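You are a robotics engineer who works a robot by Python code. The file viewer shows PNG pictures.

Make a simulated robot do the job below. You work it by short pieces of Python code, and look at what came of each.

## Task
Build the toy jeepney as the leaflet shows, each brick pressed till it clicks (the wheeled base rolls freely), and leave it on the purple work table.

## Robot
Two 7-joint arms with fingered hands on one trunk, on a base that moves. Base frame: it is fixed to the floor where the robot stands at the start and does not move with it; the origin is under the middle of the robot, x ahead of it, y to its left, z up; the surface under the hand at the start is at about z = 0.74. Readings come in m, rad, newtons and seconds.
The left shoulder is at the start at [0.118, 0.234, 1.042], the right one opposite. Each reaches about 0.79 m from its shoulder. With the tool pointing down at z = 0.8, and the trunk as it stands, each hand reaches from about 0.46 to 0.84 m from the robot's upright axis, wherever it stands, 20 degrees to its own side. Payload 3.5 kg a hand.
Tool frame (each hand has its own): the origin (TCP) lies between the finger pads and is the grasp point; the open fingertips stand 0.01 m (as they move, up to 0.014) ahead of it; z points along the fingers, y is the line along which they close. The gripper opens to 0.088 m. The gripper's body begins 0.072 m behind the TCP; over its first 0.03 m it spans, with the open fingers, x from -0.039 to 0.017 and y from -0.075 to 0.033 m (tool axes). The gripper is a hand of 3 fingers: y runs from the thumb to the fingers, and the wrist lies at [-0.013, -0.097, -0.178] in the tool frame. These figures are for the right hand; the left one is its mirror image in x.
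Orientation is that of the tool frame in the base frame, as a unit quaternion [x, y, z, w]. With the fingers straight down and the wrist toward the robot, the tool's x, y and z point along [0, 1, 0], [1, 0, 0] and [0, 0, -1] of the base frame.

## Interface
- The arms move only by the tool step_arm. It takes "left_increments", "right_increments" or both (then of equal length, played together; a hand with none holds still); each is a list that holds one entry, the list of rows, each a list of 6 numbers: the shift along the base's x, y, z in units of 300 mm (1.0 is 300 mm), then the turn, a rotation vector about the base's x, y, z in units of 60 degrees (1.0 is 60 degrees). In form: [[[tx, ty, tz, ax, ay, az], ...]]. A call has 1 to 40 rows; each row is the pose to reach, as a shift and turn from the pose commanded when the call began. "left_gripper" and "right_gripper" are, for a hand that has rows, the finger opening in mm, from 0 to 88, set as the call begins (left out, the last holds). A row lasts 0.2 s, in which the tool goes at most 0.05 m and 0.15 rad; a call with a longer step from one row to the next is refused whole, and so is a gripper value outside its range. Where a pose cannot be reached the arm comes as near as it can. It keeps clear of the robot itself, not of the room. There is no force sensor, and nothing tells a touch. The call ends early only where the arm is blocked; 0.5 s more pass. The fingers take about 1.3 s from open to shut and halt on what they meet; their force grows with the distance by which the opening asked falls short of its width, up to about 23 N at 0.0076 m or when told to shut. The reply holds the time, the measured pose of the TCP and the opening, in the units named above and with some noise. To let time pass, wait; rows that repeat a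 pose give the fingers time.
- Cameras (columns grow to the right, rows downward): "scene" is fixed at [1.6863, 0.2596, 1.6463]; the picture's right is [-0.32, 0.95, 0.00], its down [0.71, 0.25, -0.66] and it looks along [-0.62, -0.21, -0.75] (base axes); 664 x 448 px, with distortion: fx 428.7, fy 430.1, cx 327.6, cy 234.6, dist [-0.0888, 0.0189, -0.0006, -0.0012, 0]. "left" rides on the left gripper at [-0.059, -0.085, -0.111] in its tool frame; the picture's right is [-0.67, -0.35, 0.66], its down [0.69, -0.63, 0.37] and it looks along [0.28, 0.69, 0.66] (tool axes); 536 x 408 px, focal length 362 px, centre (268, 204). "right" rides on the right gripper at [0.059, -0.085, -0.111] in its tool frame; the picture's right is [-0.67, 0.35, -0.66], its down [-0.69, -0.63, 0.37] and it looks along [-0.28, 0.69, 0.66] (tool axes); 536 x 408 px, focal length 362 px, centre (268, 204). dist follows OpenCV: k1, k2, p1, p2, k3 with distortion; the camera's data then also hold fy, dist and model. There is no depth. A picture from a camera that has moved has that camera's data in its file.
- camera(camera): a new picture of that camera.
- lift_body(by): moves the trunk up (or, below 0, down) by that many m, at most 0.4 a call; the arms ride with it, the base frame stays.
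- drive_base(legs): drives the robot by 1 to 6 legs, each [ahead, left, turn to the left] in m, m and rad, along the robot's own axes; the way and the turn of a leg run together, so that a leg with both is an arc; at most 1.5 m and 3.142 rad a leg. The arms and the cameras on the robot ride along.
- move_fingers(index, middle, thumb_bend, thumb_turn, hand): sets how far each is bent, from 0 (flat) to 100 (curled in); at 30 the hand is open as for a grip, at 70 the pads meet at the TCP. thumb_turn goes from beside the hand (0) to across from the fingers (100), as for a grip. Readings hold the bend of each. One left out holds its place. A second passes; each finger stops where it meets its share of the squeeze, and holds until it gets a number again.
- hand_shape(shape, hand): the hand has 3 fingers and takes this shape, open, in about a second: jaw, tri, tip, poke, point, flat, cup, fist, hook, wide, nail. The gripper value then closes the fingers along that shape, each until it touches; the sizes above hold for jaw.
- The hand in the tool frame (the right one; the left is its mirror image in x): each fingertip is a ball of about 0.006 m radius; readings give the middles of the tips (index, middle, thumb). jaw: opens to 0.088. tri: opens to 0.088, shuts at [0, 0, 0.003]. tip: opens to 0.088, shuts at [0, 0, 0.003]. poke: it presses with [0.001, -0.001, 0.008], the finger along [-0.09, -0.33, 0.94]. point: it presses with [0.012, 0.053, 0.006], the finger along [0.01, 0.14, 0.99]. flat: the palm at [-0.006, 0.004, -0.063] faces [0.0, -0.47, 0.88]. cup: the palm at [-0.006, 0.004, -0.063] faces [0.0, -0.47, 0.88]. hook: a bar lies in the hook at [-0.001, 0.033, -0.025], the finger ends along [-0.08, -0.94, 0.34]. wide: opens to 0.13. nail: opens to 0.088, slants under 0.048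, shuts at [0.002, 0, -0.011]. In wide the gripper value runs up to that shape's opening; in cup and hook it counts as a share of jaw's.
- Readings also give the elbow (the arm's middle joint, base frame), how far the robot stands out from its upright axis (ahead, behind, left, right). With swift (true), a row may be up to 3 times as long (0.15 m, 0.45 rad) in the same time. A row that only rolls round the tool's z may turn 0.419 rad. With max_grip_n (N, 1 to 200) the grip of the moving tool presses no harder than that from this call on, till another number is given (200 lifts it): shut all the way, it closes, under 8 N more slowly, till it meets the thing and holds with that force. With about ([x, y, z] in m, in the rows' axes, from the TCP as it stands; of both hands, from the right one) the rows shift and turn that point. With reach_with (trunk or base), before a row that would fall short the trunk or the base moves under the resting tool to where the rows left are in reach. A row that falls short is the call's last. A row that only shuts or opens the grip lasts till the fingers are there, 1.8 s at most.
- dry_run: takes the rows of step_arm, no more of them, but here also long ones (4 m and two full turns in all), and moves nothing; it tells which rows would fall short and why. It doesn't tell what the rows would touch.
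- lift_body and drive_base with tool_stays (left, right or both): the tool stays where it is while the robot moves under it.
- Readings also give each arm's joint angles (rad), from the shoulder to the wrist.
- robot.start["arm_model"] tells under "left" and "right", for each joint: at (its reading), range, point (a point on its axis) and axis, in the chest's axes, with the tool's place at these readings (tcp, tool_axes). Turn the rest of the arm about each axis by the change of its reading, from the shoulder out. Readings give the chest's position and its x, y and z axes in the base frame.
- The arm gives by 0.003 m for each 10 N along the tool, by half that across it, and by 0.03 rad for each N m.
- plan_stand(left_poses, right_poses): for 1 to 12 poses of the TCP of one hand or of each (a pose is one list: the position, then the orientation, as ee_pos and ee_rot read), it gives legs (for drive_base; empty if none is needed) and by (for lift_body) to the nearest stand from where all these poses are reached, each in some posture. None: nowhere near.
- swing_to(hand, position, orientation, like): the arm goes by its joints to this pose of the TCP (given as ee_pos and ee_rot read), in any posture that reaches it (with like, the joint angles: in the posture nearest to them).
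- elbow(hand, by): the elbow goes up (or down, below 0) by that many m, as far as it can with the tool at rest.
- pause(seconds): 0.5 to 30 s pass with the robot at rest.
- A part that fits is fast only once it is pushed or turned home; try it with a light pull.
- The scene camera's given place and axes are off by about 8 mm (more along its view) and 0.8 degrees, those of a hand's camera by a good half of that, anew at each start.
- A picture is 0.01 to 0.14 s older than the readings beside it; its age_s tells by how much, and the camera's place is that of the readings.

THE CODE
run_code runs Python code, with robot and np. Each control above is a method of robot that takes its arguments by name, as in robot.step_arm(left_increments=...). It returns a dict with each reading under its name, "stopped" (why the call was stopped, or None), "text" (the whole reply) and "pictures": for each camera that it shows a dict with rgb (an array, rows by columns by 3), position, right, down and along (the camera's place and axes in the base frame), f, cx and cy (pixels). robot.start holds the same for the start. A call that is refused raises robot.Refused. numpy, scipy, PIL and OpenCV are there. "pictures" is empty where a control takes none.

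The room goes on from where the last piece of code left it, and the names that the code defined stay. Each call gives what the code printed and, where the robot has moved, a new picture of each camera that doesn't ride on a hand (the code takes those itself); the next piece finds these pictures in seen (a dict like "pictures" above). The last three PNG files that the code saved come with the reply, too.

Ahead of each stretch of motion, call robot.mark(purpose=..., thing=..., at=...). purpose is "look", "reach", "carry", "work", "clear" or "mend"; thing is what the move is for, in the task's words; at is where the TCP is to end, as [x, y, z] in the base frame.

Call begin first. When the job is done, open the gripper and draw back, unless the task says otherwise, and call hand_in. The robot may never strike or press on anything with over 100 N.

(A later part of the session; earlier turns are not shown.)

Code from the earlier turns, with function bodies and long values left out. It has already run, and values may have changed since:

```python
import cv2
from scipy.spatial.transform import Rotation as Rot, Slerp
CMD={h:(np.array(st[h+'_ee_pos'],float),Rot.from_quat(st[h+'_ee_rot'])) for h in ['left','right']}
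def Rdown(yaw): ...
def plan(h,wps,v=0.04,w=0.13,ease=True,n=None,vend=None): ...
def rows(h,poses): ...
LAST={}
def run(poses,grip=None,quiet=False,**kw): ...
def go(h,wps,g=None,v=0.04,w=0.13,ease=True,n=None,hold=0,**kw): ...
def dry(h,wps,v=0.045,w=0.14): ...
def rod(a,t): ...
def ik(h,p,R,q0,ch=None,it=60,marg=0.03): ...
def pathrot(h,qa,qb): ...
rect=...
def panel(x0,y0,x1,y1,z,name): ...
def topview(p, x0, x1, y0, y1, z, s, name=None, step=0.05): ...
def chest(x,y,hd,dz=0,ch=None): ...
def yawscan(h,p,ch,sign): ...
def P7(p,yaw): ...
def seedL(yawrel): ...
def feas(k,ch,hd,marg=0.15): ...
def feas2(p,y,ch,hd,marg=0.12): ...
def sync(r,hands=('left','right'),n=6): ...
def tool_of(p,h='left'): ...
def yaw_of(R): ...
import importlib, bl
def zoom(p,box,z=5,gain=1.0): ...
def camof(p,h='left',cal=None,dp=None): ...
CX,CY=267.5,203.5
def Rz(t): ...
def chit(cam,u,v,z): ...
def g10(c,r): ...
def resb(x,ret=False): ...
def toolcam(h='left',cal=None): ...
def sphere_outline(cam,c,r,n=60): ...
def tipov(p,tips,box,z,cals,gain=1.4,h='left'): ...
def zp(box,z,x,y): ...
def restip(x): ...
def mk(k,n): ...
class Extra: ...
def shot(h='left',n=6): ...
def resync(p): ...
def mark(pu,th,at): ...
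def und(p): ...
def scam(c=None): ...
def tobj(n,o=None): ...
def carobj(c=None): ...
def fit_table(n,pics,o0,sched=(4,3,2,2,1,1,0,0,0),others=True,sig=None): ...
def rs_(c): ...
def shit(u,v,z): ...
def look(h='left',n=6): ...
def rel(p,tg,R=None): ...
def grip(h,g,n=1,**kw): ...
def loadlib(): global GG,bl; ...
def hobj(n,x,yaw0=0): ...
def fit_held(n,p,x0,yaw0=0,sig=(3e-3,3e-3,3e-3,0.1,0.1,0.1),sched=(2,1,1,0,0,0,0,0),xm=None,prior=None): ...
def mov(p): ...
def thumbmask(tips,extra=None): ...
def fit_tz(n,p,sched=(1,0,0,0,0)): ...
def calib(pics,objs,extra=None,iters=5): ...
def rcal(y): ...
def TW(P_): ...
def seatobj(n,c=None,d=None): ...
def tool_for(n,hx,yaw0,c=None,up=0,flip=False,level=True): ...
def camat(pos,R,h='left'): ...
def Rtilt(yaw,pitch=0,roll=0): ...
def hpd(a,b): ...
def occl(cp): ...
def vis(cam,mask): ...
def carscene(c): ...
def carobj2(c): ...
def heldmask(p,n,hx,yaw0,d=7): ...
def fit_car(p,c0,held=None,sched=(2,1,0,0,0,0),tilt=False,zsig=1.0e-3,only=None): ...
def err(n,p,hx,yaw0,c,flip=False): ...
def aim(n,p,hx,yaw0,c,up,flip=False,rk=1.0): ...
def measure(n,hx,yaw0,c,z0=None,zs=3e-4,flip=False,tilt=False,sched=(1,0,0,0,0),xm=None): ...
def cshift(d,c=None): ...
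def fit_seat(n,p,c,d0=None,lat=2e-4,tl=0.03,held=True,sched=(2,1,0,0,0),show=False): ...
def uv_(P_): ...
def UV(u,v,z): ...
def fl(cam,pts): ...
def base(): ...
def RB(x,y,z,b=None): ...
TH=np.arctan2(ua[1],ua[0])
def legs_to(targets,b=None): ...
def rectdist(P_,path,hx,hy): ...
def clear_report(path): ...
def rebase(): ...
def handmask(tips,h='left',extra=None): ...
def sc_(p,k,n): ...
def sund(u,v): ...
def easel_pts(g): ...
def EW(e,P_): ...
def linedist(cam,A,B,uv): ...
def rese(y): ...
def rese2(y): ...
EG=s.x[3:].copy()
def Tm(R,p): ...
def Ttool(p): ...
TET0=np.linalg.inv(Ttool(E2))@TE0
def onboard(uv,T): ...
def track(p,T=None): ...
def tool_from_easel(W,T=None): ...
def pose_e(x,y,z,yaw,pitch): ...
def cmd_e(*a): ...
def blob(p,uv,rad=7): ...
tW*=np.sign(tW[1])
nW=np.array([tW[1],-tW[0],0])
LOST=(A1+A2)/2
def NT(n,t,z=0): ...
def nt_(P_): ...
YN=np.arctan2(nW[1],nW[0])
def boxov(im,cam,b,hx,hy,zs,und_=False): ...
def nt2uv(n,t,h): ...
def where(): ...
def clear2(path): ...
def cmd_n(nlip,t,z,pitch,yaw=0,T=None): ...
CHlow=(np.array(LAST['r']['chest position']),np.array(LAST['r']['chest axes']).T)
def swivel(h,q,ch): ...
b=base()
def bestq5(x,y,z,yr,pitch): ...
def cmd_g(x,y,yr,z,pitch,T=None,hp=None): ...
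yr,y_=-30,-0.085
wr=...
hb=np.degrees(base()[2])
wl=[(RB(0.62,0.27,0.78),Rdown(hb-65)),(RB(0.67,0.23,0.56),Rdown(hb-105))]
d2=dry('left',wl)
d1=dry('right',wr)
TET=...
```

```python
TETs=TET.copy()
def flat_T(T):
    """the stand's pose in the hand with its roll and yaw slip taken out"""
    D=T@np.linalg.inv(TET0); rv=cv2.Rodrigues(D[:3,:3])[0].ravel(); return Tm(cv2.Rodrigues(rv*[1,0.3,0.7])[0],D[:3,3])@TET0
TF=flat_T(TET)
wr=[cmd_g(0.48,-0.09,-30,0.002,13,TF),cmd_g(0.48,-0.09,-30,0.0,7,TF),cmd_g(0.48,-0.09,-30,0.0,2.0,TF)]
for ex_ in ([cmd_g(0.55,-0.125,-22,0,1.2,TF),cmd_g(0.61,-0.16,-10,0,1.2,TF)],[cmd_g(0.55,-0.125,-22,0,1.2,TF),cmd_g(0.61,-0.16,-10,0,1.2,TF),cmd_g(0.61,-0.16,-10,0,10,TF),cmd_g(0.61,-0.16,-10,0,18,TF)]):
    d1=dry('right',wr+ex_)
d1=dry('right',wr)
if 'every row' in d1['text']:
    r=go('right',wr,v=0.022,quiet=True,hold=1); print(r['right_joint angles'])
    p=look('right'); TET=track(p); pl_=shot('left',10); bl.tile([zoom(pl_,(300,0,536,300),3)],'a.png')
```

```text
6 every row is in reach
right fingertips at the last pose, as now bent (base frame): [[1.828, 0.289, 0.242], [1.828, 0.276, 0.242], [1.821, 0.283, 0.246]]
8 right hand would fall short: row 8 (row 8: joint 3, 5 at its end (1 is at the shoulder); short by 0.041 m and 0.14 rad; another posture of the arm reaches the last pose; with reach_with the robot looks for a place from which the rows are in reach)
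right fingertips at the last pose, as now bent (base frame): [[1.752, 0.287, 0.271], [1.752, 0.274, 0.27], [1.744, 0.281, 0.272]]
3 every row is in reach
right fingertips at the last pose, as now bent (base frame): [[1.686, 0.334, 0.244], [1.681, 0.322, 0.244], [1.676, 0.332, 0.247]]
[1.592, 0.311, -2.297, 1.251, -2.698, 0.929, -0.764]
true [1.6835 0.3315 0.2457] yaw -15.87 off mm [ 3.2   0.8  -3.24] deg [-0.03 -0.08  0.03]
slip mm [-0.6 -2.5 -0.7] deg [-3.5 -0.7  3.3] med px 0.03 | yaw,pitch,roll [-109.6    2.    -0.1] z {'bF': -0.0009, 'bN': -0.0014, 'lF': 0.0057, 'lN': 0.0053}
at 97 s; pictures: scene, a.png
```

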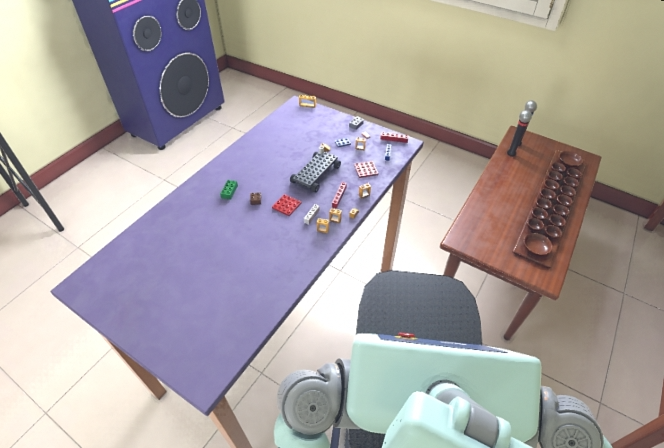

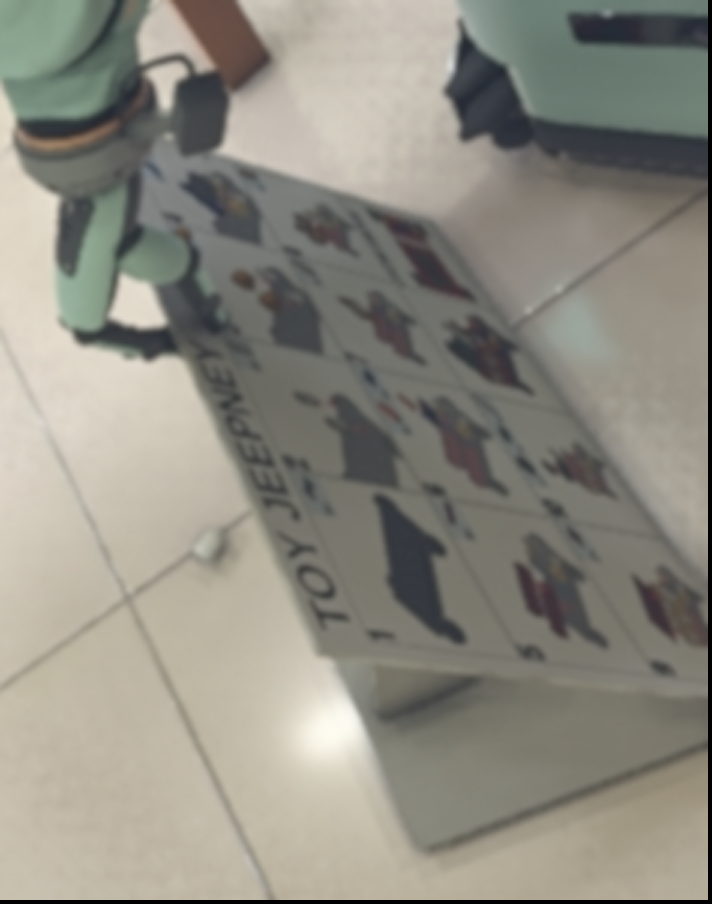

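```python
TF=TET.copy()
wr=[cmd_g(0.50,-0.10,-28,0,1.0,TF),cmd_g(0.555,-0.13,-20,0,1.0,TF),cmd_g(0.61,-0.16,-10,0,1.0,TF)]
wl=[(RB(0.75,0.20,0.55),Rdown(hb-105))]
d1=dry('right',wr); d2=dry('left',wl)
def findround(p,uv,rad=25):
    x0,y0=max(0,int(uv[0])-rad),max(0,int(uv[1])-rad); a=p['rgb'][y0:y0+2*rad+1,x0:x0+2*rad+1].astype(np.float32); return x0,y0,a
if 'every row' in d1['text'] and 'every row' in d2['text']:
    pr_=plan('right',wr,v=0.014,w=0.04); r=run({'left':plan('left',wl,n=len(pr_)),'right':pr_}); print(r['right_joint angles'])
    p=look('right'); TET=track(p); pl_=shot('left',12); print({k:nt_(v).tolist() for k,v in p['EP'].items() if k[0]=='l'}); bl.tile([zoom(pl_,(200,0,536,330),3)],'a.png')
```

```text
4 every row is in reach
right fingertips at the last pose, as now bent (base frame): [[1.829, 0.289, 0.242], [1.83, 0.275, 0.241], [1.821, 0.283, 0.245]]
2 left hand would fall short: row 2 (row 2: the arm is stretched; short by 0.032 m and 0.0 rad; no clear posture reaches the last pose from here; it does with the base 0.1 m ahead and 0.0 to the left; it does with the tool turned by [0.349, -0.401, 0.0] rad about the base axes; with reach_with the robot looks for a place from which the rows are in reach)
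left fingertips at the last pose, as now bent (base frame): [[1.89, 0.643, 0.544], [1.905, 0.642, 0.545], [1.898, 0.69, 0.545]]
at 97 s; pictures: scene
```

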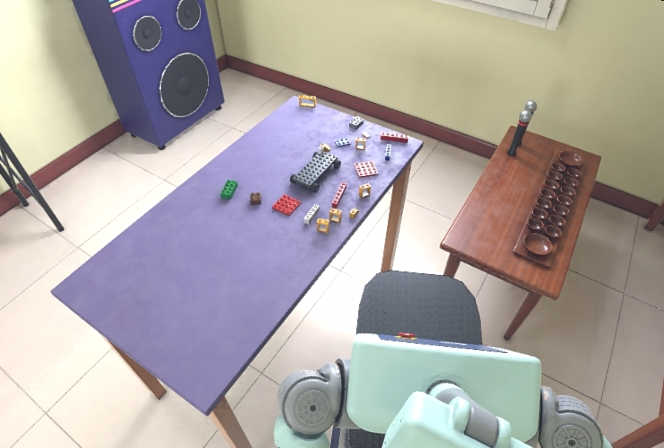

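```python
wl=[(RB(0.715,0.21,0.58),Rdown(hb-108))]
d2=dry('left',wl)
if 'every row' in d2['text']:
    pr_=plan('right',wr,v=0.014,w=0.04); r=run({'left':plan('left',wl,n=len(pr_)),'right':pr_}); print(r['right_joint angles'])
    p=look('right'); TET=track(p); pl_=shot('left',12); print({k:nt_(v).tolist() for k,v in p['EP'].items() if k[0]=='l'}); bl.tile([zoom(pl_,(200,0,536,330),3)],'a.png')
```

```text
2 every row is in reach
left fingertips at the last pose, as now bent (base frame): [[1.852, 0.647, 0.574], [1.867, 0.645, 0.575], [1.863, 0.693, 0.575]]
left at [1.8635 0.6695 0.5777] err mm [ 3.6  2.  -2.3] deg [-0.11  0.12 -0.23] w 0.0321 rows 13 t 100.3
right at [1.8313 0.2852 0.2436] err mm [ 6.2  0.4 -2.9] deg [-0.01 -0.14  0.03] w 0.0 rows 13 t 100.3
[1.48, 0.387, -2.112, 0.66, -1.995, 0.412, -1.887]
true [1.8298 0.286  0.2425] yaw 4.71 off mm [ 4.66  1.29 -4.  ] deg [ 0.13 -0.31 -0.16]
slip mm [ 0.  -2.2 -0.4] deg [-2.6  0.7  8.4] med px 0.03 | yaw,pitch,roll [-94.3   0.3   0. ] z {'bF': -0.0007, 'bN': -0.0006, 'lF': 0.0002, 'lN': 0.0003}
{'lF': [0.0635, -0.1848, 0.0002], 'lN': [0.1834, 0.2172, 0.0003]}
at 101 s; pictures: scene, a.png
```

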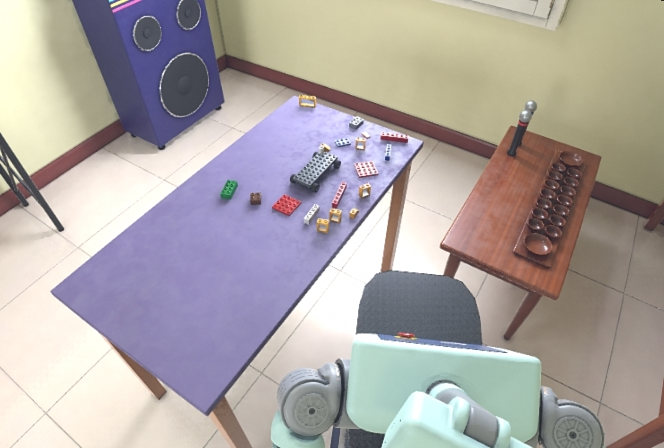

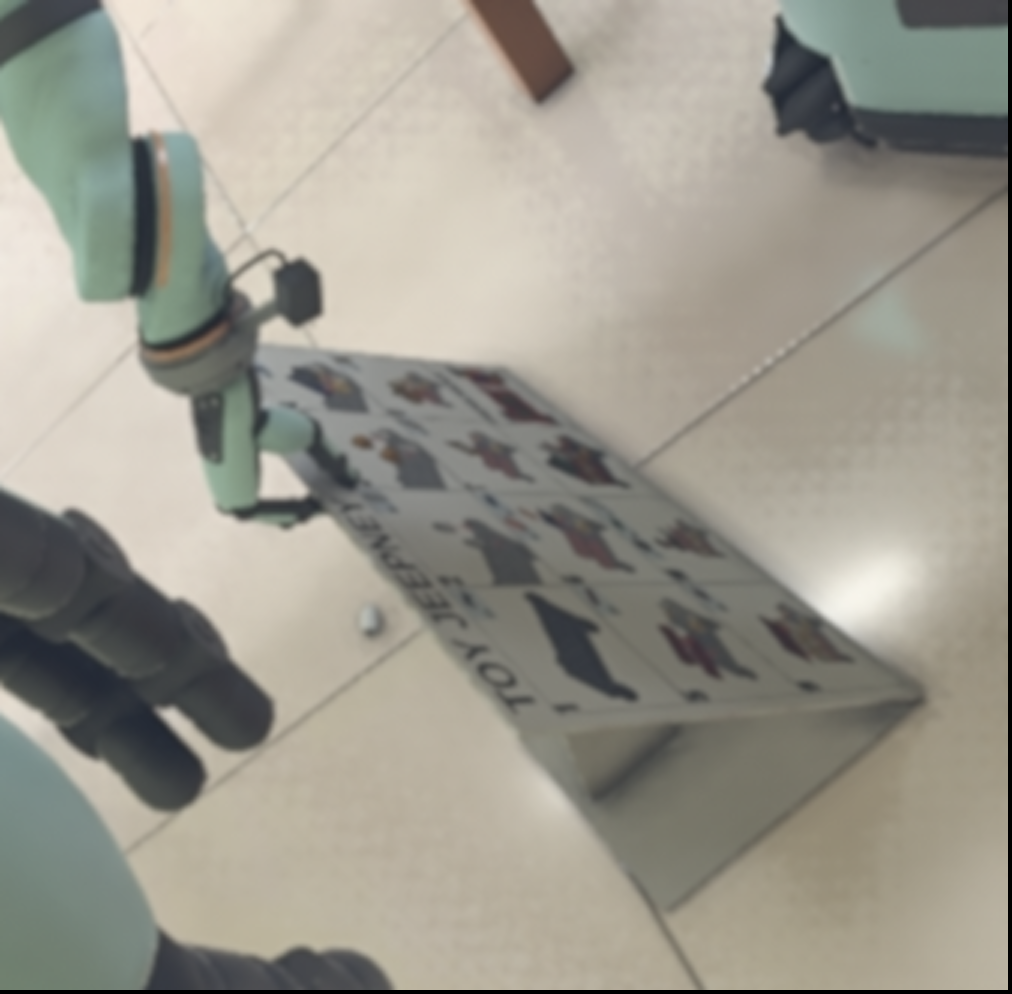

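```python
u1=blob(pl_,(200+370/3,620/3),6); RP=chit(camof(pl_),*u1,0.008); print(nt_(RP),'in stand axes',(np.linalg.inv(p['W'])@np.r_[RP,1])[:3])
def base_for(p,nlip,t,yaw=0):
    W=p['W']; a0=np.arctan2(W[1,0],W[0,0]); T0=Tm(Rz(a0),[W[0,3],W[1,3],0]); a1=YN-np.pi/2+np.radians(yaw)
    q=NT(nlip,t)-Rz(a1)@np.array([0,EG[1],0]); D=Tm(Rz(a1),q)@np.linalg.inv(T0); b=base(); c=D@np.array([b[0],b[1],0,1]); w=uv_(c[:3])
    return (w[0],w[1],np.degrees(b[2]+a1-a0-TH)),D
tgt,D=base_for(p,0.34,-0.02); L,path=legs_to([tgt]); print(L,nt_(UV(tgt[0],tgt[1],0))); clear2(path)
print('left hand then',nt_((D@np.r_[pl_['pos'],1])[:3]))
cam=camof(p,'right'); bl.tile([zoom(p,(0,0,536,408),1.6)],'a.png')
```

```text
[ 0.1182 -0.0976  0.008 ] in stand axes [0.1105 0.2165 0.0096]
[[0.1618629720791335, -0.25498179096471224, 0.2898978462892097]] [-0.3433 -0.0299  0.    ]
legs -0.005 top -0.021 brick 0.092
left hand then [0.293  0.3653 0.5762]
at 101 s; pictures: a.png
```

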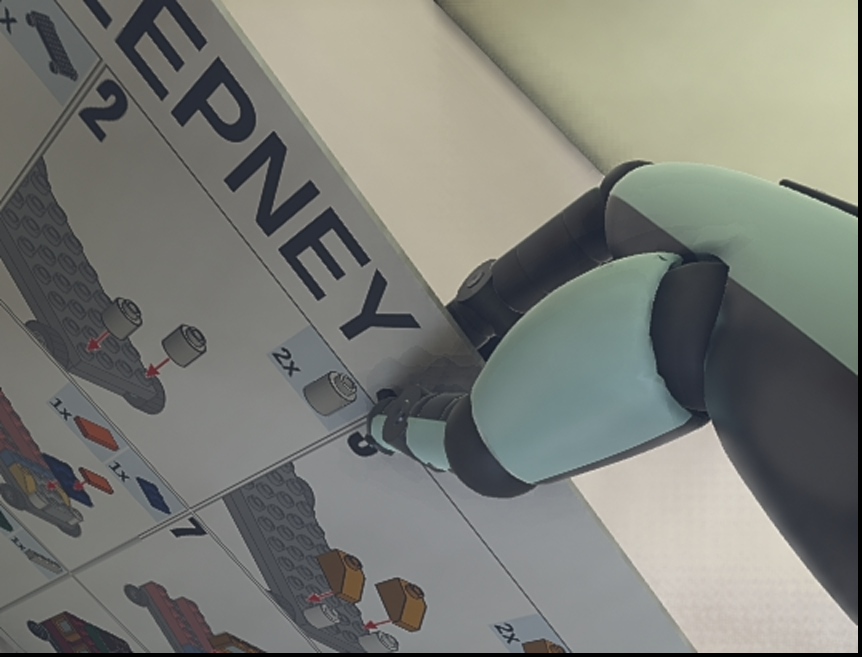

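```python
def rb_(P_): b=base(); return (Rz(-b[2])@(P_-[b[0],b[1],0])).round(4)
Rh=CMD['right'][1]; print(rb_(CMD['right'][0]),yaw_of(Rh)-hb,np.degrees(np.arcsin(Rh.apply([0,1,0])[2])),rb_(RP))
def HP(x,y,z,yr,pi_): return (RB(x,y,z),Rtilt(np.degrees(base()[2])+yr,pi_))
for pi_ in (-11,-16):
  for x_,y_,yr in ((0.565,-0.29,1),(0.58,-0.29,1),(0.58,-0.27,1),(0.58,-0.29,-5)):
    wr=[HP(0.56,-0.16,0.275,-9,pi_),HP((0.56+x_)/2,-0.23,0.287,-4,pi_),HP(x_,y_,0.28,yr,pi_),HP(x_,y_,0.25,yr,-11)]
    ps=plan('right',wr,0.03,0.1,False); t_=robot.dry_run(right_increments=[rows('right',ps)])['text']; print(pi_,x_,y_,yr,len(ps),t_[:150].split('\n')[0])
```

```text
[ 0.6071 -0.1588  0.2465] -6.273803472412585 -17.657208677347278 [ 0.6592 -0.2861  0.008 ]
-11 0.565 -0.29 1 8 right hand would fall short: row 3, 4, 5, 6, 7, 8 (row 3: joint 5 at its end (1 is at the shoulder); short by 0.006 m and 0.017 rad; another posture o
-11 0.58 -0.29 1 8 right hand would fall short: row 3, 4, 5, 6, 7 (row 3: joint 5 at its end (1 is at the shoulder); short by 0.003 m and 0.0 rad; another posture of the
-11 0.58 -0.27 1 7 right hand would fall short: row 3, 4, 5, 6, 7 (row 3: joint 5 at its end (1 is at the shoulder); short by 0.007 m and 0.017 rad; another posture of t
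-11 0.58 -0.29 -5 8 right hand would fall short: row 3, 4, 5, 6, 7 (row 3: joint 5 at its end (1 is at the shoulder); short by 0.003 m and 0.0 rad; another posture of the
-16 0.565 -0.29 1 8 every row is in reach
-16 0.58 -0.29 1 8 every row is in reach
-16 0.58 -0.27 1 7 every row is in reach
-16 0.58 -0.29 -5 8 every row is in reach
at 101 s; pictures: scene
```

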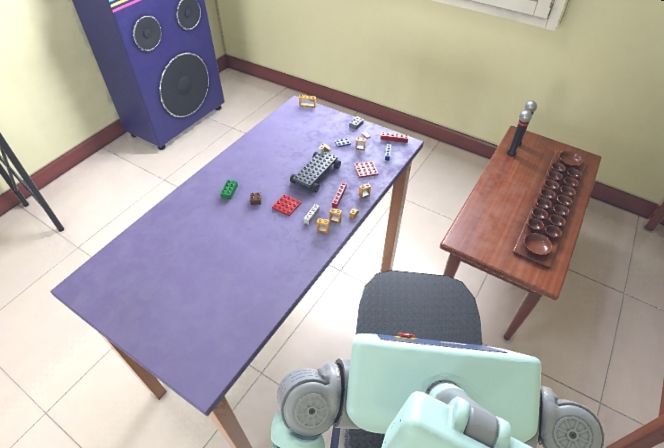

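```python
wr=[HP(0.565,-0.155,0.27,-6,-17),HP(0.555,-0.19,0.292,-3,-17),HP(0.565,-0.285,0.29,6,-17)]
ps=plan('right',wr,0.025,0.1); t_=robot.dry_run(right_increments=[rows('right',ps)])['text']; print(t_)
if 'every row' in t_:
    r=run({'right':ps}); print(r['right_joint angles'],r['right_fingertips'])
    p=look('right'); TET=track(p); pl_=shot('left',12); print({k:nt_(v).tolist() for k,v in p['EP'].items() if k[0]!='t'}); bl.tile([zoom(pl_,(200,0,536,330),2.2)],'a.png')
```

```text
every row is in reach
right fingertips at the last pose, as now bent (base frame): [[1.812, 0.157, 0.285], [1.814, 0.144, 0.285], [1.806, 0.151, 0.288]]
right at [1.8115 0.1527 0.2885] err mm [ 3.4 -0.1 -1.5] deg [ 0.03 -0.14 -0.02] w 0.0 rows 9 t 103.8
[1.506, 0.883, -2.054, 1.227, -2.618, 0.368, -1.655] [[0.0033, 0.0023, 0.003], [-0.0091, 0.0007, 0.0025], [0.0003, -0.0068, 0.0024]]
true [1.8106 0.1527 0.287 ] yaw 16.89 off mm [ 2.46 -0.03 -2.99] deg [ 0.   -0.1  -0.22]
slip mm [ 0.  -3.1  0.3] deg [-15.3  -0.7   6.2] med px 0.05 | yaw,pitch,roll [-79.   13.6  -1.9] z {'bF': 0.0255, 'bN': 0.0123, 'lF': 0.07, 'lN': 0.0568}
{'bF': [-0.0579, -0.3108, 0.0255], 'bN': [-0.0454, 0.1082, 0.0123], 'lF': [0.1257, -0.3149, 0.07], 'lN': [0.1381, 0.1042, 0.0568]}
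at 104 s; pictures: scene, a.png
```

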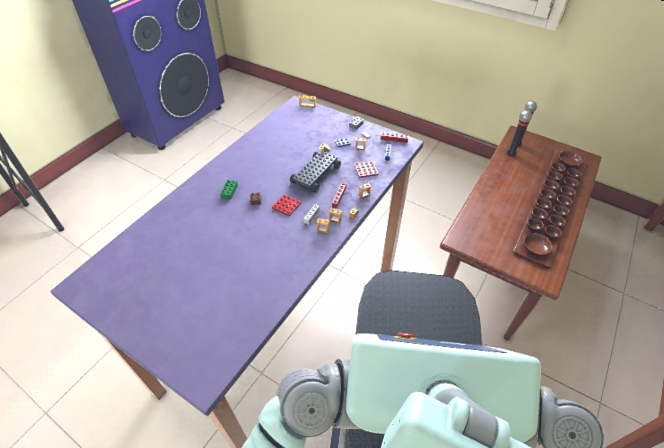

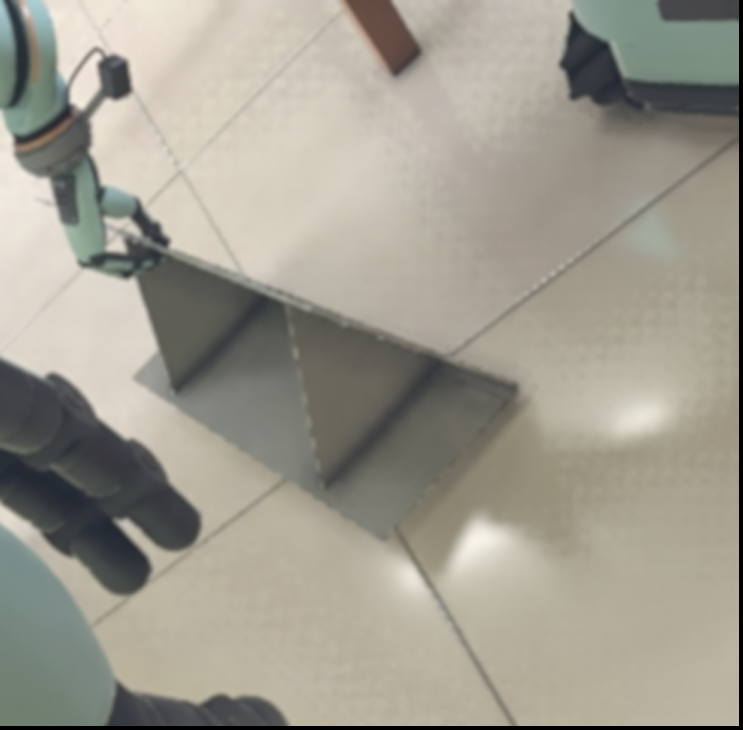

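```python
def grip_at(nrear,t,pitch,z=0.0):
    """grip point for the stand's rear edge at nrear, pitched"""
    g=np.linalg.inv(TET)[:3,3]; g=rod(np.array([1.,0,0]),np.radians(pitch))@g; return NT(nrear+g[1],t,z+g[2]+0.003)
print(np.linalg.inv(TET)[:3,3])
yh=yaw_of(CMD['right'][1])+0.5
for nr in (-0.105,):
    wr=[(grip_at(nr,-0.10,13.6,0.008),Rtilt(yh,-18)),(grip_at(nr,-0.10,12),Rtilt(yh,-18)),(grip_at(nr,-0.10,6),Rtilt(yh,-15)),(grip_at(nr,-0.10,1.3),Rtilt(yh,-12))]
    print([rb_(w[0]).tolist() for w in wr])
    ps=plan('right',wr,0.02,0.1); t_=robot.dry_run(right_increments=[rows('right',ps)])['text']; print(t_)
if 'every row' in t_:
    r=run({'right':ps}); print(r['right_joint angles'],r['right_fingertips'])
    p=look('right'); TET=track(p); pl_=shot('left',12); print({k:nt_(v).tolist() for k,v in p['EP'].items() if k[0]!='t'}); bl.tile([zoom(pl_,(200,0,536,330),2.2)],'a.png')
```

```text
[-0.0002  0.139   0.2443]
[[0.5137, -0.2916, 0.2811], [0.5212, -0.2914, 0.2709], [0.5487, -0.2909, 0.2605], [0.5695, -0.2904, 0.2504]]
every row is in reach
right fingertips at the last pose, as now bent (base frame): [[1.817, 0.152, 0.246], [1.82, 0.14, 0.246], [1.81, 0.146, 0.248]]
right at [1.8155 0.1478 0.2494] err mm [ 1.9 -0.5 -1. ] deg [0.01 0.08 0.46] w 0.0 rows 8 t 105.8
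[1.281, 0.824, -1.785, 1.031, -2.779, 0.321, -1.719] [[0.0033, 0.0023, 0.003], [-0.0091, 0.0024, 0.0028], [0.0003, -0.0068, 0.0024]]
true [1.8144 0.1473 0.2488] yaw 17.98 off mm [ 0.85 -1.03 -1.62] deg [0.04 0.19 0.34]
slip mm [ 1.3 -5.3  0.1] deg [-9.  -1.8 10.9] med px 5.11 | yaw,pitch,roll [-82.2  12.3  -3.2] z {'bF': -0.0053, 'bN': -0.0285, 'lF': 0.0351, 'lN': 0.0119}
{'bF': [-0.077, -0.3162, -0.0053], 'bN': [-0.0394, 0.101, -0.0285], 'lF': [0.107, -0.3305, 0.0351], 'lN': [0.1447, 0.0866, 0.0119]}
at 106 s; pictures: scene, a.png
```

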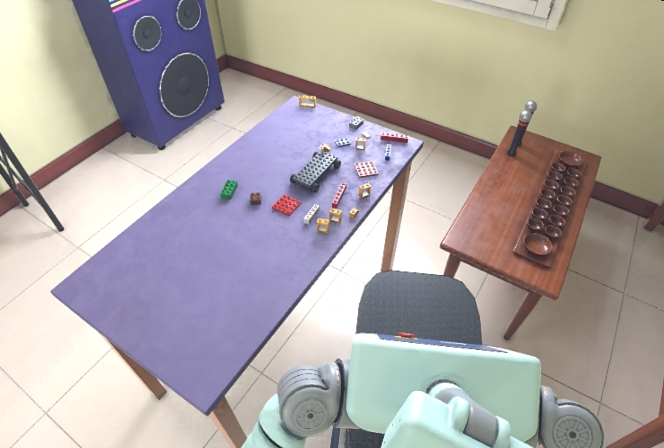

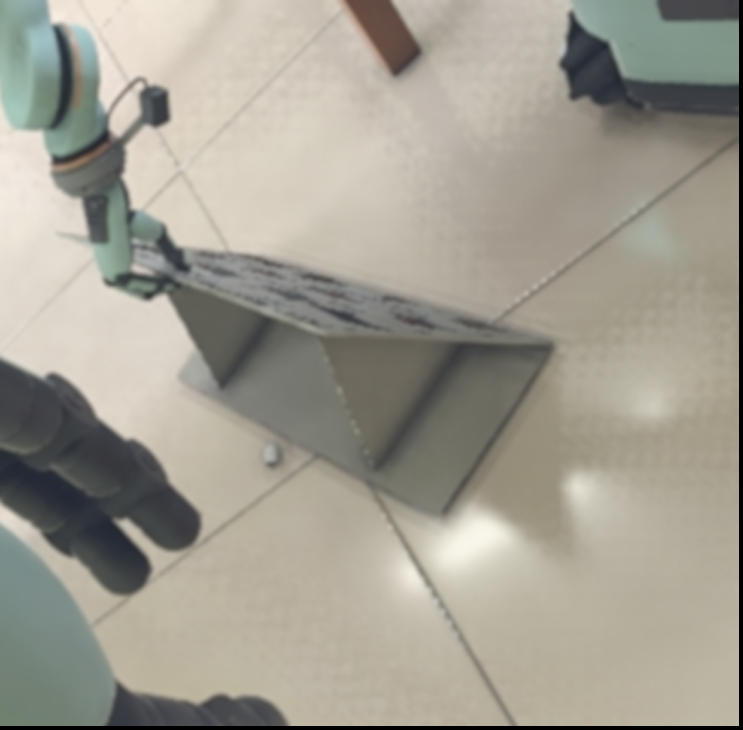

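```python
def guessT(p,pitch):
    g=np.linalg.inv(TET)[:3,3] if 0 else np.array([0,0.139,0.2443]); R_=Rz(np.radians(yaw_of(p['R'])-6-90))@rod(np.array([1.,0,0]),np.radians(pitch))
    return np.linalg.inv(Ttool(p))@Tm(R_,p['pos']-R_@g)
TET=track(p,guessT(p,1.3)); print({k:nt_(v).tolist() for k,v in p['EP'].items() if k[0]!='t'})
u1=blob(pl_,(200+272/2.2,455/2.2),6); RP=chit(camof(pl_),*u1,0.008); print(nt_(RP),'in stand axes',(np.linalg.inv(p['W'])@np.r_[RP,1])[:3])
tgt,D=base_for(p,0.27,-0.075,1); L,path=legs_to([tgt]); print(L,nt_(UV(tgt[0],tgt[1],0))); clear2(path); print('left hand then',nt_((D@np.r_[pl_['pos'],1])[:3]),'elbow',nt_((D@np.r_[LAST['r']['right_elbow'],1])[:3]))
```

```text
slip mm [-0.1 -2.3 -0.3] deg [0.3 1.  5.1] med px 0.03 | yaw,pitch,roll [-77.5   2.7  -0.1] z {'bF': 0.0003, 'bN': -0.0005, 'lF': 0.0091, 'lN': 0.0083}
{'bF': [-0.0972, -0.3119, 0.0003], 'bN': [-0.0984, 0.1076, -0.0005], 'lF': [0.0916, -0.3113, 0.0091], 'lN': [0.0903, 0.1082, 0.0083]}
[ 0.1189 -0.1015  0.008 ] in stand axes [ 0.      0.2168 -0.    ]
[[0.17476382568655818, 0.019892388574216022, 0.01453687604615897]] [-0.3598  0.2198  0.    ]
legs 0.249 top 0.1 brick 0.12
left hand then [0.3599 0.4246 0.5771] elbow [ 0.0246 -0.1624  0.696 ]
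at 106 s; pictures: none, as the robot has not moved
```

```python
wr=[(CMD['right'][0]+nW*0.0065-[0,0,0.0032],Rtilt(yaw_of(CMD['right'][1]),-11))]
wl=[(RB(0.54,0.30,0.32),Rdown(hb-82))]
d2=dry('left',wl); d1=dry('right',wr)
if 'every row' in d1['text'] and 'every row' in d2['text']:
    pl2=plan('left',wl); r=run({'left':pl2,'right':plan('right',wr,n=len(pl2))}); p=look('right'); TET=track(p)
    pit=Rot.from_matrix(p['W'][:3,:3]).as_euler('ZXY',degrees=True)[1]
    if 0.6<pit<2.2:
        tgt,D=base_for(p,0.27,-0.075,1); L,path=legs_to([tgt]); r=robot.drive_base(legs=L); LAST['r']=r; where(); rebase()
        p=shot('right',6); TET=track(p); print({k:nt_(v).tolist() for k,v in p['EP'].items() if k[0]=='l'})
    pl_=shot('left',12); bl.tile([zoom(pl_,(0,0,536,408),1.5),zoom(p,(0,0,536,408),1.2)],'a.png')
```

```text
8 every row is in reach
left fingertips at the last pose, as now bent (base frame): [[1.674, 0.7, 0.314], [1.688, 0.705, 0.315], [1.663, 0.746, 0.315]]
1 every row is in reach
right fingertips at the last pose, as now bent (base frame): [[1.823, 0.154, 0.242], [1.827, 0.141, 0.242], [1.816, 0.147, 0.245]]
left at [1.67   0.7237 0.3189] err mm [-0.8  1.6 -1.1] deg [-0.13  0.09 -0.12] w 0.0321 rows 10 t 108.8
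right at [1.823  0.1492 0.2463] err mm [ 3.1 -0.5 -0.9] deg [0.03 0.34 0.2 ] w 0.0 rows 10 t 108.8
true [1.8207 0.1492 0.2454] yaw 17.72 off mm [ 0.8  -0.5  -1.78] deg [0.09 0.33 0.07]
slip mm [-0.2 -2.3 -0.2] deg [2.8 1.  4.9] med px 0.04 | yaw,pitch,roll [-77.5   1.1   0. ] z {'bF': -0.0001, 'bN': -0.0001, 'lF': 0.0036, 'lN': 0.0036}
robot n,t [-0.3599  0.2224] hd -0.3 t 110.6 None
left [1.5865 1.2077 0.3172] -70.0
right [1.88   0.6921 0.2473] 18.7
slip mm [ 0.  -1.7 -0.2] deg [2.8 0.6 3.1] med px 0.04 | yaw,pitch,roll [-74.8   1.5  -0.1] z {'bF': 0.0013, 'bN': 0.0005, 'lF': 0.0062, 'lN': 0.0053}
{'lF': [0.2842, -0.2821, 0.0062], 'lN': [0.2627, 0.1368, 0.0053]}
at 112 s; pictures: scene, a.png
```

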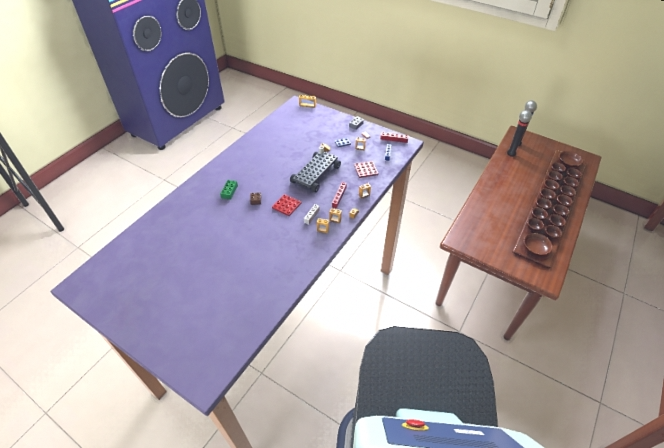

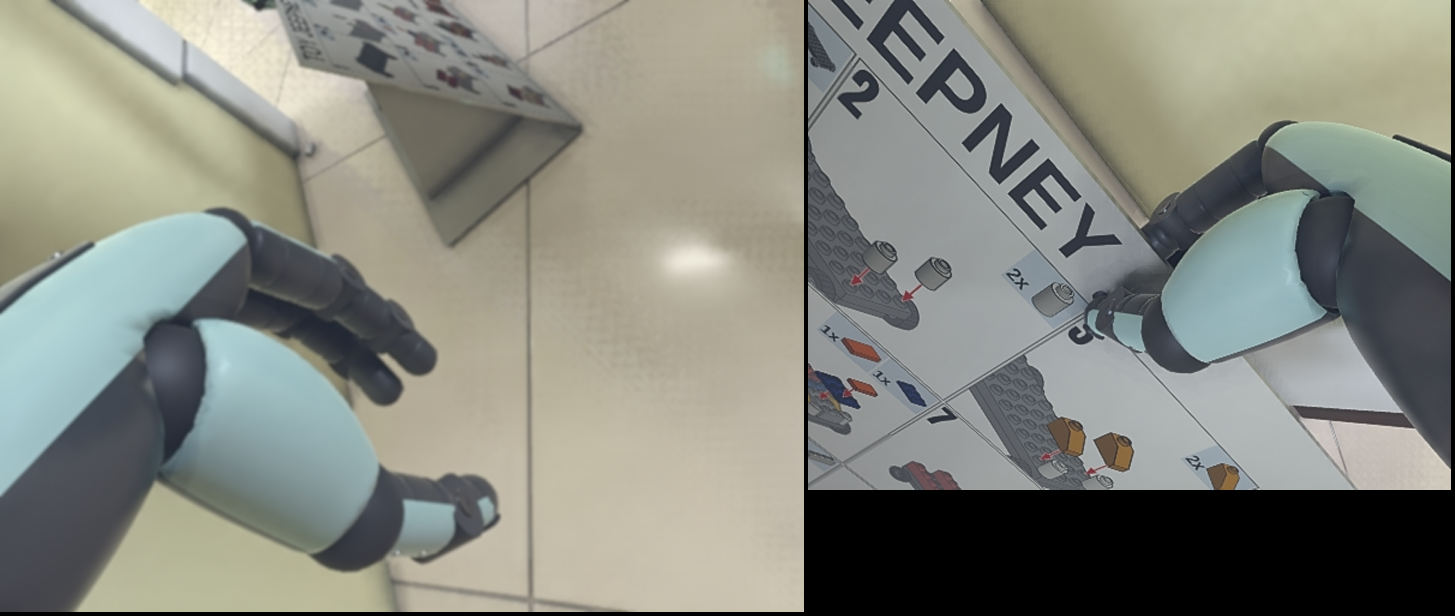

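```python
pl_=shot('left',30); F1=pl_; cam=camof(pl_)
u1=blob(pl_,(310/1.5,148/1.5),5); print(nt_(chit(cam,*u1,0.008)))
def ntview(p,n0,n1,t0,t1,s,z=0.0,h='left'):
    c=camof(p,h); im=rect(dict(position=c[0],right=c[1][0],down=c[1][1],along=c[1][2],f=361.7,cx=CX,cy=CY,rgb=p['rgb']),NT(n1,t1,z),-tW,-nW,t1-t0,n1-n0,s).copy()
    for n in np.arange(np.ceil(n0/0.05)*0.05,n1,0.05):
        for t in np.arange(np.ceil(t0/0.05)*0.05,t1,0.05):
            xy=(int(round((t1-t)*s)),int(round((n1-n)*s))); cv2.drawMarker(im,xy,(255,0,0),0,6,1)
            if abs(n-0.35)<1e-3: cv2.putText(im,'%.2f'%t,(xy[0]-18,xy[1]+16),0,0.4,(255,0,0),1)
    return im
bl.tile([zoom(pl_,(170,60,240,130),9),ntview(pl_,0.22,0.52,-0.52,0.15,2000),ntview(p,0.40,0.52,-0.52,0.15,2000,h='right')],'a.png')
```

```text
[ 0.4192 -0.2756  0.008 ]
at 112 s; pictures: a.png
```

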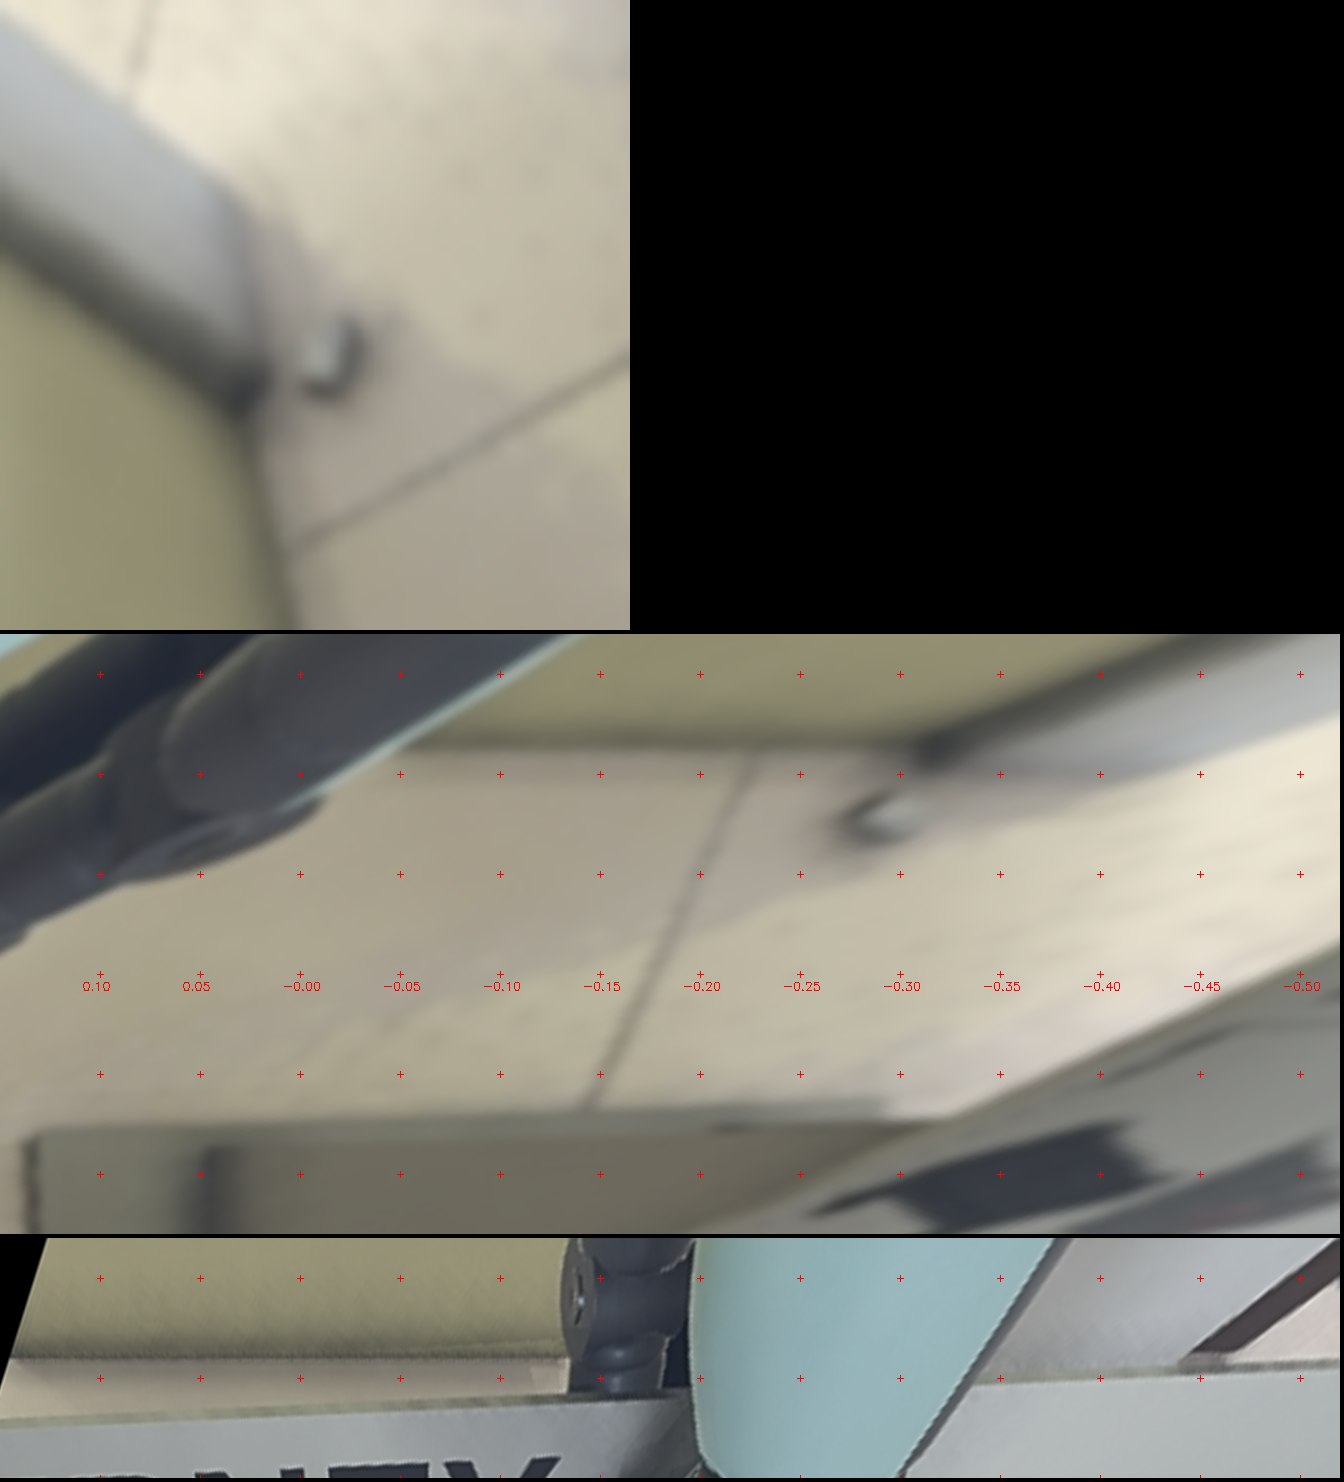

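```python
tgt,D=base_for(p,0.385,-0.205,3); L,path=legs_to([tgt]); print(L); clear2(path)
r=robot.drive_base(legs=L); LAST['r']=r; where(); rebase()
p=shot('right',6); TET=track(p); print({k:nt_(v).tolist() for k,v in p['EP'].items() if k[0]=='l'},nt_(p['pos']))
def ntv(v): return nW*v[0]+tW*v[1]+np.array([0,0,v[2]])
def Robs(d,side):
    d=ntv(d); d/=np.linalg.norm(d); x=-ntv(side); x-=d*(x@d); x/=np.linalg.norm(x)
    A=np.array([[1,0,0],[0,0.6,0.8],np.cross([1,0,0],[0,0.6,0.8])]).T; B=np.array([x,d,np.cross(x,d)]).T; return Rot.from_matrix(B@A.T)
for side in ((0.3,0,1),(0,0,1),(-0.4,0,1),(0.3,0,-1)):
    Ro=Robs((0.12,-0.75,-0.62),side); po=NT(0.315,0.13,0.30); c=camat(po,Ro)
    print(side,'cam',nt_(c[0]),'wrist',nt_(po+Ro.apply([0.013,-0.097,-0.178])),bl.proj3(c,NT(0.44,-0.28,0.008)).round(0),round(np.degrees((Ro*CMD['left'][1].inv()).magnitude())))
    ps=plan('left',[(po,Ro)]); print(robot.dry_run(left_increments=[rows('left',ps)])['text'][:200])
```

```text
[[0.11228149137618285, -0.1326087379473575, 0.0011790072961133102]]
legs 0.14 top 0.125 brick 0.002
robot n,t [-0.2461  0.0924] hd -0.3 t 114.1 None
left [1.7452 1.1396 0.3169] -69.9
right [2.0397 0.6251 0.2484] 18.7
slip mm [ 1.4 -1.4 -0.3] deg [ 2.   2.7 13.3] med px 0.06 | yaw,pitch,roll [-85.2   2.2  -0. ] z {'bF': 0.0004, 'bN': 0.0001, 'lF': 0.0078, 'lN': 0.0075}
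{'lF': [0.362, -0.421, 0.0078], 'lN': [0.4169, -0.0052, 0.0075]} [ 0.3292 -0.2062  0.2484]
(0.3, 0, 1) cam [0.3282 0.207  0.4287] wrist [0.3108 0.301  0.4096] [[373. 159.]] 112
every row is in reach
left fingertips at the last pose, as now bent (base frame): [[2.062, 0.43, 0.289], [2.054, 0.437, 0.279], [2.022, 0.432, 0.314]]
(0, 0, 1) cam [0.3091 0.2005 0.433 ] wrist [0.318  0.2962 0.4168] [[358. 159.]] 92
every row is in reach
left fingertips at the last pose, as now bent (base frame): [[2.062, 0.426, 0.294], [2.059, 0.435, 0.283], [2.019, 0.436, 0.308]]
(-0.4, 0, 1) cam [0.2808 0.1988 0.4295] wrist [0.3222 0.287  0.4287] [[339. 167.]] 64
every row is in reach
left fingertips at the last pose, as now bent (base frame): [[2.06, 0.42, 0.299], [2.064, 0.431, 0.29], [2.019, 0.443, 0.301]]
(0.3, 0, -1) cam [0.3088 0.2739 0.3442] wrist [0.259  0.2776 0.4278] [[384. 236.]] 111
left hand would fall short: row 15, 16, 17 (row 15: joint 7 at its end (1 is at the shoulder); short by 0.012 m and 0.087 rad; another posture of the arm reaches the last pose; with reach_with the rob
at 114 s; pictures: scene
```

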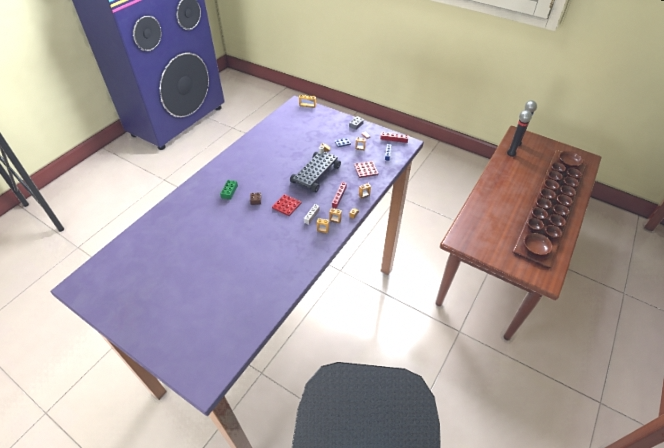

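```python
import inspect
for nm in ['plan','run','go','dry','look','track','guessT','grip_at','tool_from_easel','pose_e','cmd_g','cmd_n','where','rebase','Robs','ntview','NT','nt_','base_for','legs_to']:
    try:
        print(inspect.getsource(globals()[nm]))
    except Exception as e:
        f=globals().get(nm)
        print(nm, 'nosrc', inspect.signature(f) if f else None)
```

```text
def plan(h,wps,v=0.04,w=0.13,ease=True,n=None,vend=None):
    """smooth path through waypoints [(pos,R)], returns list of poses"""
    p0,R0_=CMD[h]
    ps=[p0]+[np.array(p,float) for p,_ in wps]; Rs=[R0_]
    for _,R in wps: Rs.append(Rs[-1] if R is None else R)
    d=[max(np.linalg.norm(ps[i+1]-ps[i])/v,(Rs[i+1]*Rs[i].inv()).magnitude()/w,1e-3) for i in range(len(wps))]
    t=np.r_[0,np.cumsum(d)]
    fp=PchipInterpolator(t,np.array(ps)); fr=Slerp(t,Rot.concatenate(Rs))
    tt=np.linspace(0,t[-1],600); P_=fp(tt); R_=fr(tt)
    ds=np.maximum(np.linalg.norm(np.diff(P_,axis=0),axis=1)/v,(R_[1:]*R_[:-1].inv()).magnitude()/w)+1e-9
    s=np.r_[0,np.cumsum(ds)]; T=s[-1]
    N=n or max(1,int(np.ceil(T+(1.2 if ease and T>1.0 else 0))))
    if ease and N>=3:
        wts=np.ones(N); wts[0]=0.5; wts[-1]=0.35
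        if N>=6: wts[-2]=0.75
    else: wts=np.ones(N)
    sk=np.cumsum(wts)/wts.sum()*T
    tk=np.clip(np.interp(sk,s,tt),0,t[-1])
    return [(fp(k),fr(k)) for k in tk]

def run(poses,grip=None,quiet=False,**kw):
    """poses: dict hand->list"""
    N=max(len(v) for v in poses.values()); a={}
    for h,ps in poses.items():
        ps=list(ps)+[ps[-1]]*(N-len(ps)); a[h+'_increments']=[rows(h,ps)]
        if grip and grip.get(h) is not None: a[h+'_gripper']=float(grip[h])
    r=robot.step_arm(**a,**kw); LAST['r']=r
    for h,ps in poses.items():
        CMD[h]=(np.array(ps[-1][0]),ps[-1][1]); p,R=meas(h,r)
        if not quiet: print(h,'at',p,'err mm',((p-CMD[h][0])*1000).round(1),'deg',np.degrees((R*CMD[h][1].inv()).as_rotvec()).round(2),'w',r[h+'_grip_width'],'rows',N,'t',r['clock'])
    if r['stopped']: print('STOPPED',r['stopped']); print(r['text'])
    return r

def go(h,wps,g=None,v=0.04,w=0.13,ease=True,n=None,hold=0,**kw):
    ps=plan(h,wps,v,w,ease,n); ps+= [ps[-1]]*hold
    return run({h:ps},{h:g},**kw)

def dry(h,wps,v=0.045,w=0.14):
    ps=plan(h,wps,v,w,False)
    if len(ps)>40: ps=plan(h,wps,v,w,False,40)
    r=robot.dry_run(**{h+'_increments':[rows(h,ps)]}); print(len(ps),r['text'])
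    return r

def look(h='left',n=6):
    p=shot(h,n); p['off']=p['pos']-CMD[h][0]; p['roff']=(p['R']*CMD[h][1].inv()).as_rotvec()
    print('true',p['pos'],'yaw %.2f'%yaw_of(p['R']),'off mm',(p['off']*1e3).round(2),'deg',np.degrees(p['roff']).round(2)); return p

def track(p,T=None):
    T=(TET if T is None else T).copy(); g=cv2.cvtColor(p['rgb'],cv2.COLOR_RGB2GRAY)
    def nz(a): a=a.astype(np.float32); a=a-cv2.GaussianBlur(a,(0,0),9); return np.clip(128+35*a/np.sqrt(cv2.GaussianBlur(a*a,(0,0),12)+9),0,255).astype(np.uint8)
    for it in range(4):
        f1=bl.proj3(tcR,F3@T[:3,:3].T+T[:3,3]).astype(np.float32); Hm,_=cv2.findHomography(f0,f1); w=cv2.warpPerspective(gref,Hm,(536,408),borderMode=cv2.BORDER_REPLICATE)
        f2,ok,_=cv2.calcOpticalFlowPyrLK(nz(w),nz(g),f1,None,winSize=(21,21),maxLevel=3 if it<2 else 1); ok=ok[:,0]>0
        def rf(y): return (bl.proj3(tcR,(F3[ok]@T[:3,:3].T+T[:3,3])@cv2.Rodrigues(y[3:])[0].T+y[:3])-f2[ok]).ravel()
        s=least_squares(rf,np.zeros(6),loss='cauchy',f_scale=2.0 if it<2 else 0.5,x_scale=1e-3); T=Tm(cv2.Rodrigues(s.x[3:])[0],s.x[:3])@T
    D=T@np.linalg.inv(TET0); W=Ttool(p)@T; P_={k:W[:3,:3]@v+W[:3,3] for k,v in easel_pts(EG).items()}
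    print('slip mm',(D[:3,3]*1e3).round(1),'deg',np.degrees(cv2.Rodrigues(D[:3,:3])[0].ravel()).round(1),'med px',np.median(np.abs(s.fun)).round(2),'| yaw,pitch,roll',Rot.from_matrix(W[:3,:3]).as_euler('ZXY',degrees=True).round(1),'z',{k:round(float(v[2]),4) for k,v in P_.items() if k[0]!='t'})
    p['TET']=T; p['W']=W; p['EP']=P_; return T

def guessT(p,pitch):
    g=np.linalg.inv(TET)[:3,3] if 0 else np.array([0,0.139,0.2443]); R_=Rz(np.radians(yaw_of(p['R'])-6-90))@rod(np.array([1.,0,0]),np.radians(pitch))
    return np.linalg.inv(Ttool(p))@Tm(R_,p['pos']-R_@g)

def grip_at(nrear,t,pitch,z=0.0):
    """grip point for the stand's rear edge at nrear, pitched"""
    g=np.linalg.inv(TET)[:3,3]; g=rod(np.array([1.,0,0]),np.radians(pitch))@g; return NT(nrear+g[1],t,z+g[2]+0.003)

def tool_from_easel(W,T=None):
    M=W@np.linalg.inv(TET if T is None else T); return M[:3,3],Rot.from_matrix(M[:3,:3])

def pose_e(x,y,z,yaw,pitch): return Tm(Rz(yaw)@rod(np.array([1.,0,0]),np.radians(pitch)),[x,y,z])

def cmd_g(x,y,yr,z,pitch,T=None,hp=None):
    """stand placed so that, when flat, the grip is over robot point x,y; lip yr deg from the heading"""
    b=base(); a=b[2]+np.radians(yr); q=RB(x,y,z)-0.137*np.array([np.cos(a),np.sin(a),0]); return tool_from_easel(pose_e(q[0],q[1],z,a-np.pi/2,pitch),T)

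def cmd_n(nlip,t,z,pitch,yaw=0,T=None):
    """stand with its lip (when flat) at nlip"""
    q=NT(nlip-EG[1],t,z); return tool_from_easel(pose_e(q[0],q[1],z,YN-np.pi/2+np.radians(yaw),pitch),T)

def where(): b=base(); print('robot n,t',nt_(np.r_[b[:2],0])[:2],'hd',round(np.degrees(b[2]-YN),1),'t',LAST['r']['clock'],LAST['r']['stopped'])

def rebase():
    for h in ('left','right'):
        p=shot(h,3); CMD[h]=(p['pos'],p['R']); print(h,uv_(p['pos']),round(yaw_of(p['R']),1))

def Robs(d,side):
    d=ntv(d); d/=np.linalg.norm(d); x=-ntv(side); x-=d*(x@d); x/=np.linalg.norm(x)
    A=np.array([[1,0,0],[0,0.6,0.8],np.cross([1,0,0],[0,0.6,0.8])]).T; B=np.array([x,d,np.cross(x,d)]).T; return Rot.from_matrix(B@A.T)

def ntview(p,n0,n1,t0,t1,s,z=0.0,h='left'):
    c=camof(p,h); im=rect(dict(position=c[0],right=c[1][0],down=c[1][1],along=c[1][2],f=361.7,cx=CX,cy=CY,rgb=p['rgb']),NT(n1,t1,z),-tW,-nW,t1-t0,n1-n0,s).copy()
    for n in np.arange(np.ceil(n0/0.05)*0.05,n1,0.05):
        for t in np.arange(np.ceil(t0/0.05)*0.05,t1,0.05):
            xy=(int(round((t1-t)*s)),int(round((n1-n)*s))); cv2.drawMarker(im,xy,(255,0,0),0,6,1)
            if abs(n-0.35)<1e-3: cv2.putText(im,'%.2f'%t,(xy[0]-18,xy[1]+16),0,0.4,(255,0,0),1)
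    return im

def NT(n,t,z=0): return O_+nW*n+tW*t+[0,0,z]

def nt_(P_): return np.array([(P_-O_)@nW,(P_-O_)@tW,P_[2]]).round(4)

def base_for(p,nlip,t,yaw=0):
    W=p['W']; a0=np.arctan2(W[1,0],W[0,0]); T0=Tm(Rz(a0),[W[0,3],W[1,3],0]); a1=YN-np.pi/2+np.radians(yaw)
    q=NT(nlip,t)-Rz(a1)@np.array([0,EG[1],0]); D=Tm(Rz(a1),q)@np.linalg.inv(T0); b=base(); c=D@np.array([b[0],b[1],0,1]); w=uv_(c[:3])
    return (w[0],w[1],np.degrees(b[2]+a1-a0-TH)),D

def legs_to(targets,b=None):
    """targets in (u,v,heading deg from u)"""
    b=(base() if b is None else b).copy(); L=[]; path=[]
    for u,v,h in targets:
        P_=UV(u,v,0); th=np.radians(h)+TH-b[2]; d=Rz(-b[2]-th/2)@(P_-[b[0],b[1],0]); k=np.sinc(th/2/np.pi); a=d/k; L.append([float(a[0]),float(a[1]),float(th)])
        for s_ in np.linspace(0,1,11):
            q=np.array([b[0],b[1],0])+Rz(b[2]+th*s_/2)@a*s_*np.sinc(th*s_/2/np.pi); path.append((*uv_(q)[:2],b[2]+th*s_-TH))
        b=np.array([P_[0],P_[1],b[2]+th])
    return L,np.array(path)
at 114 s; pictures: none, as the robot has not moved
```

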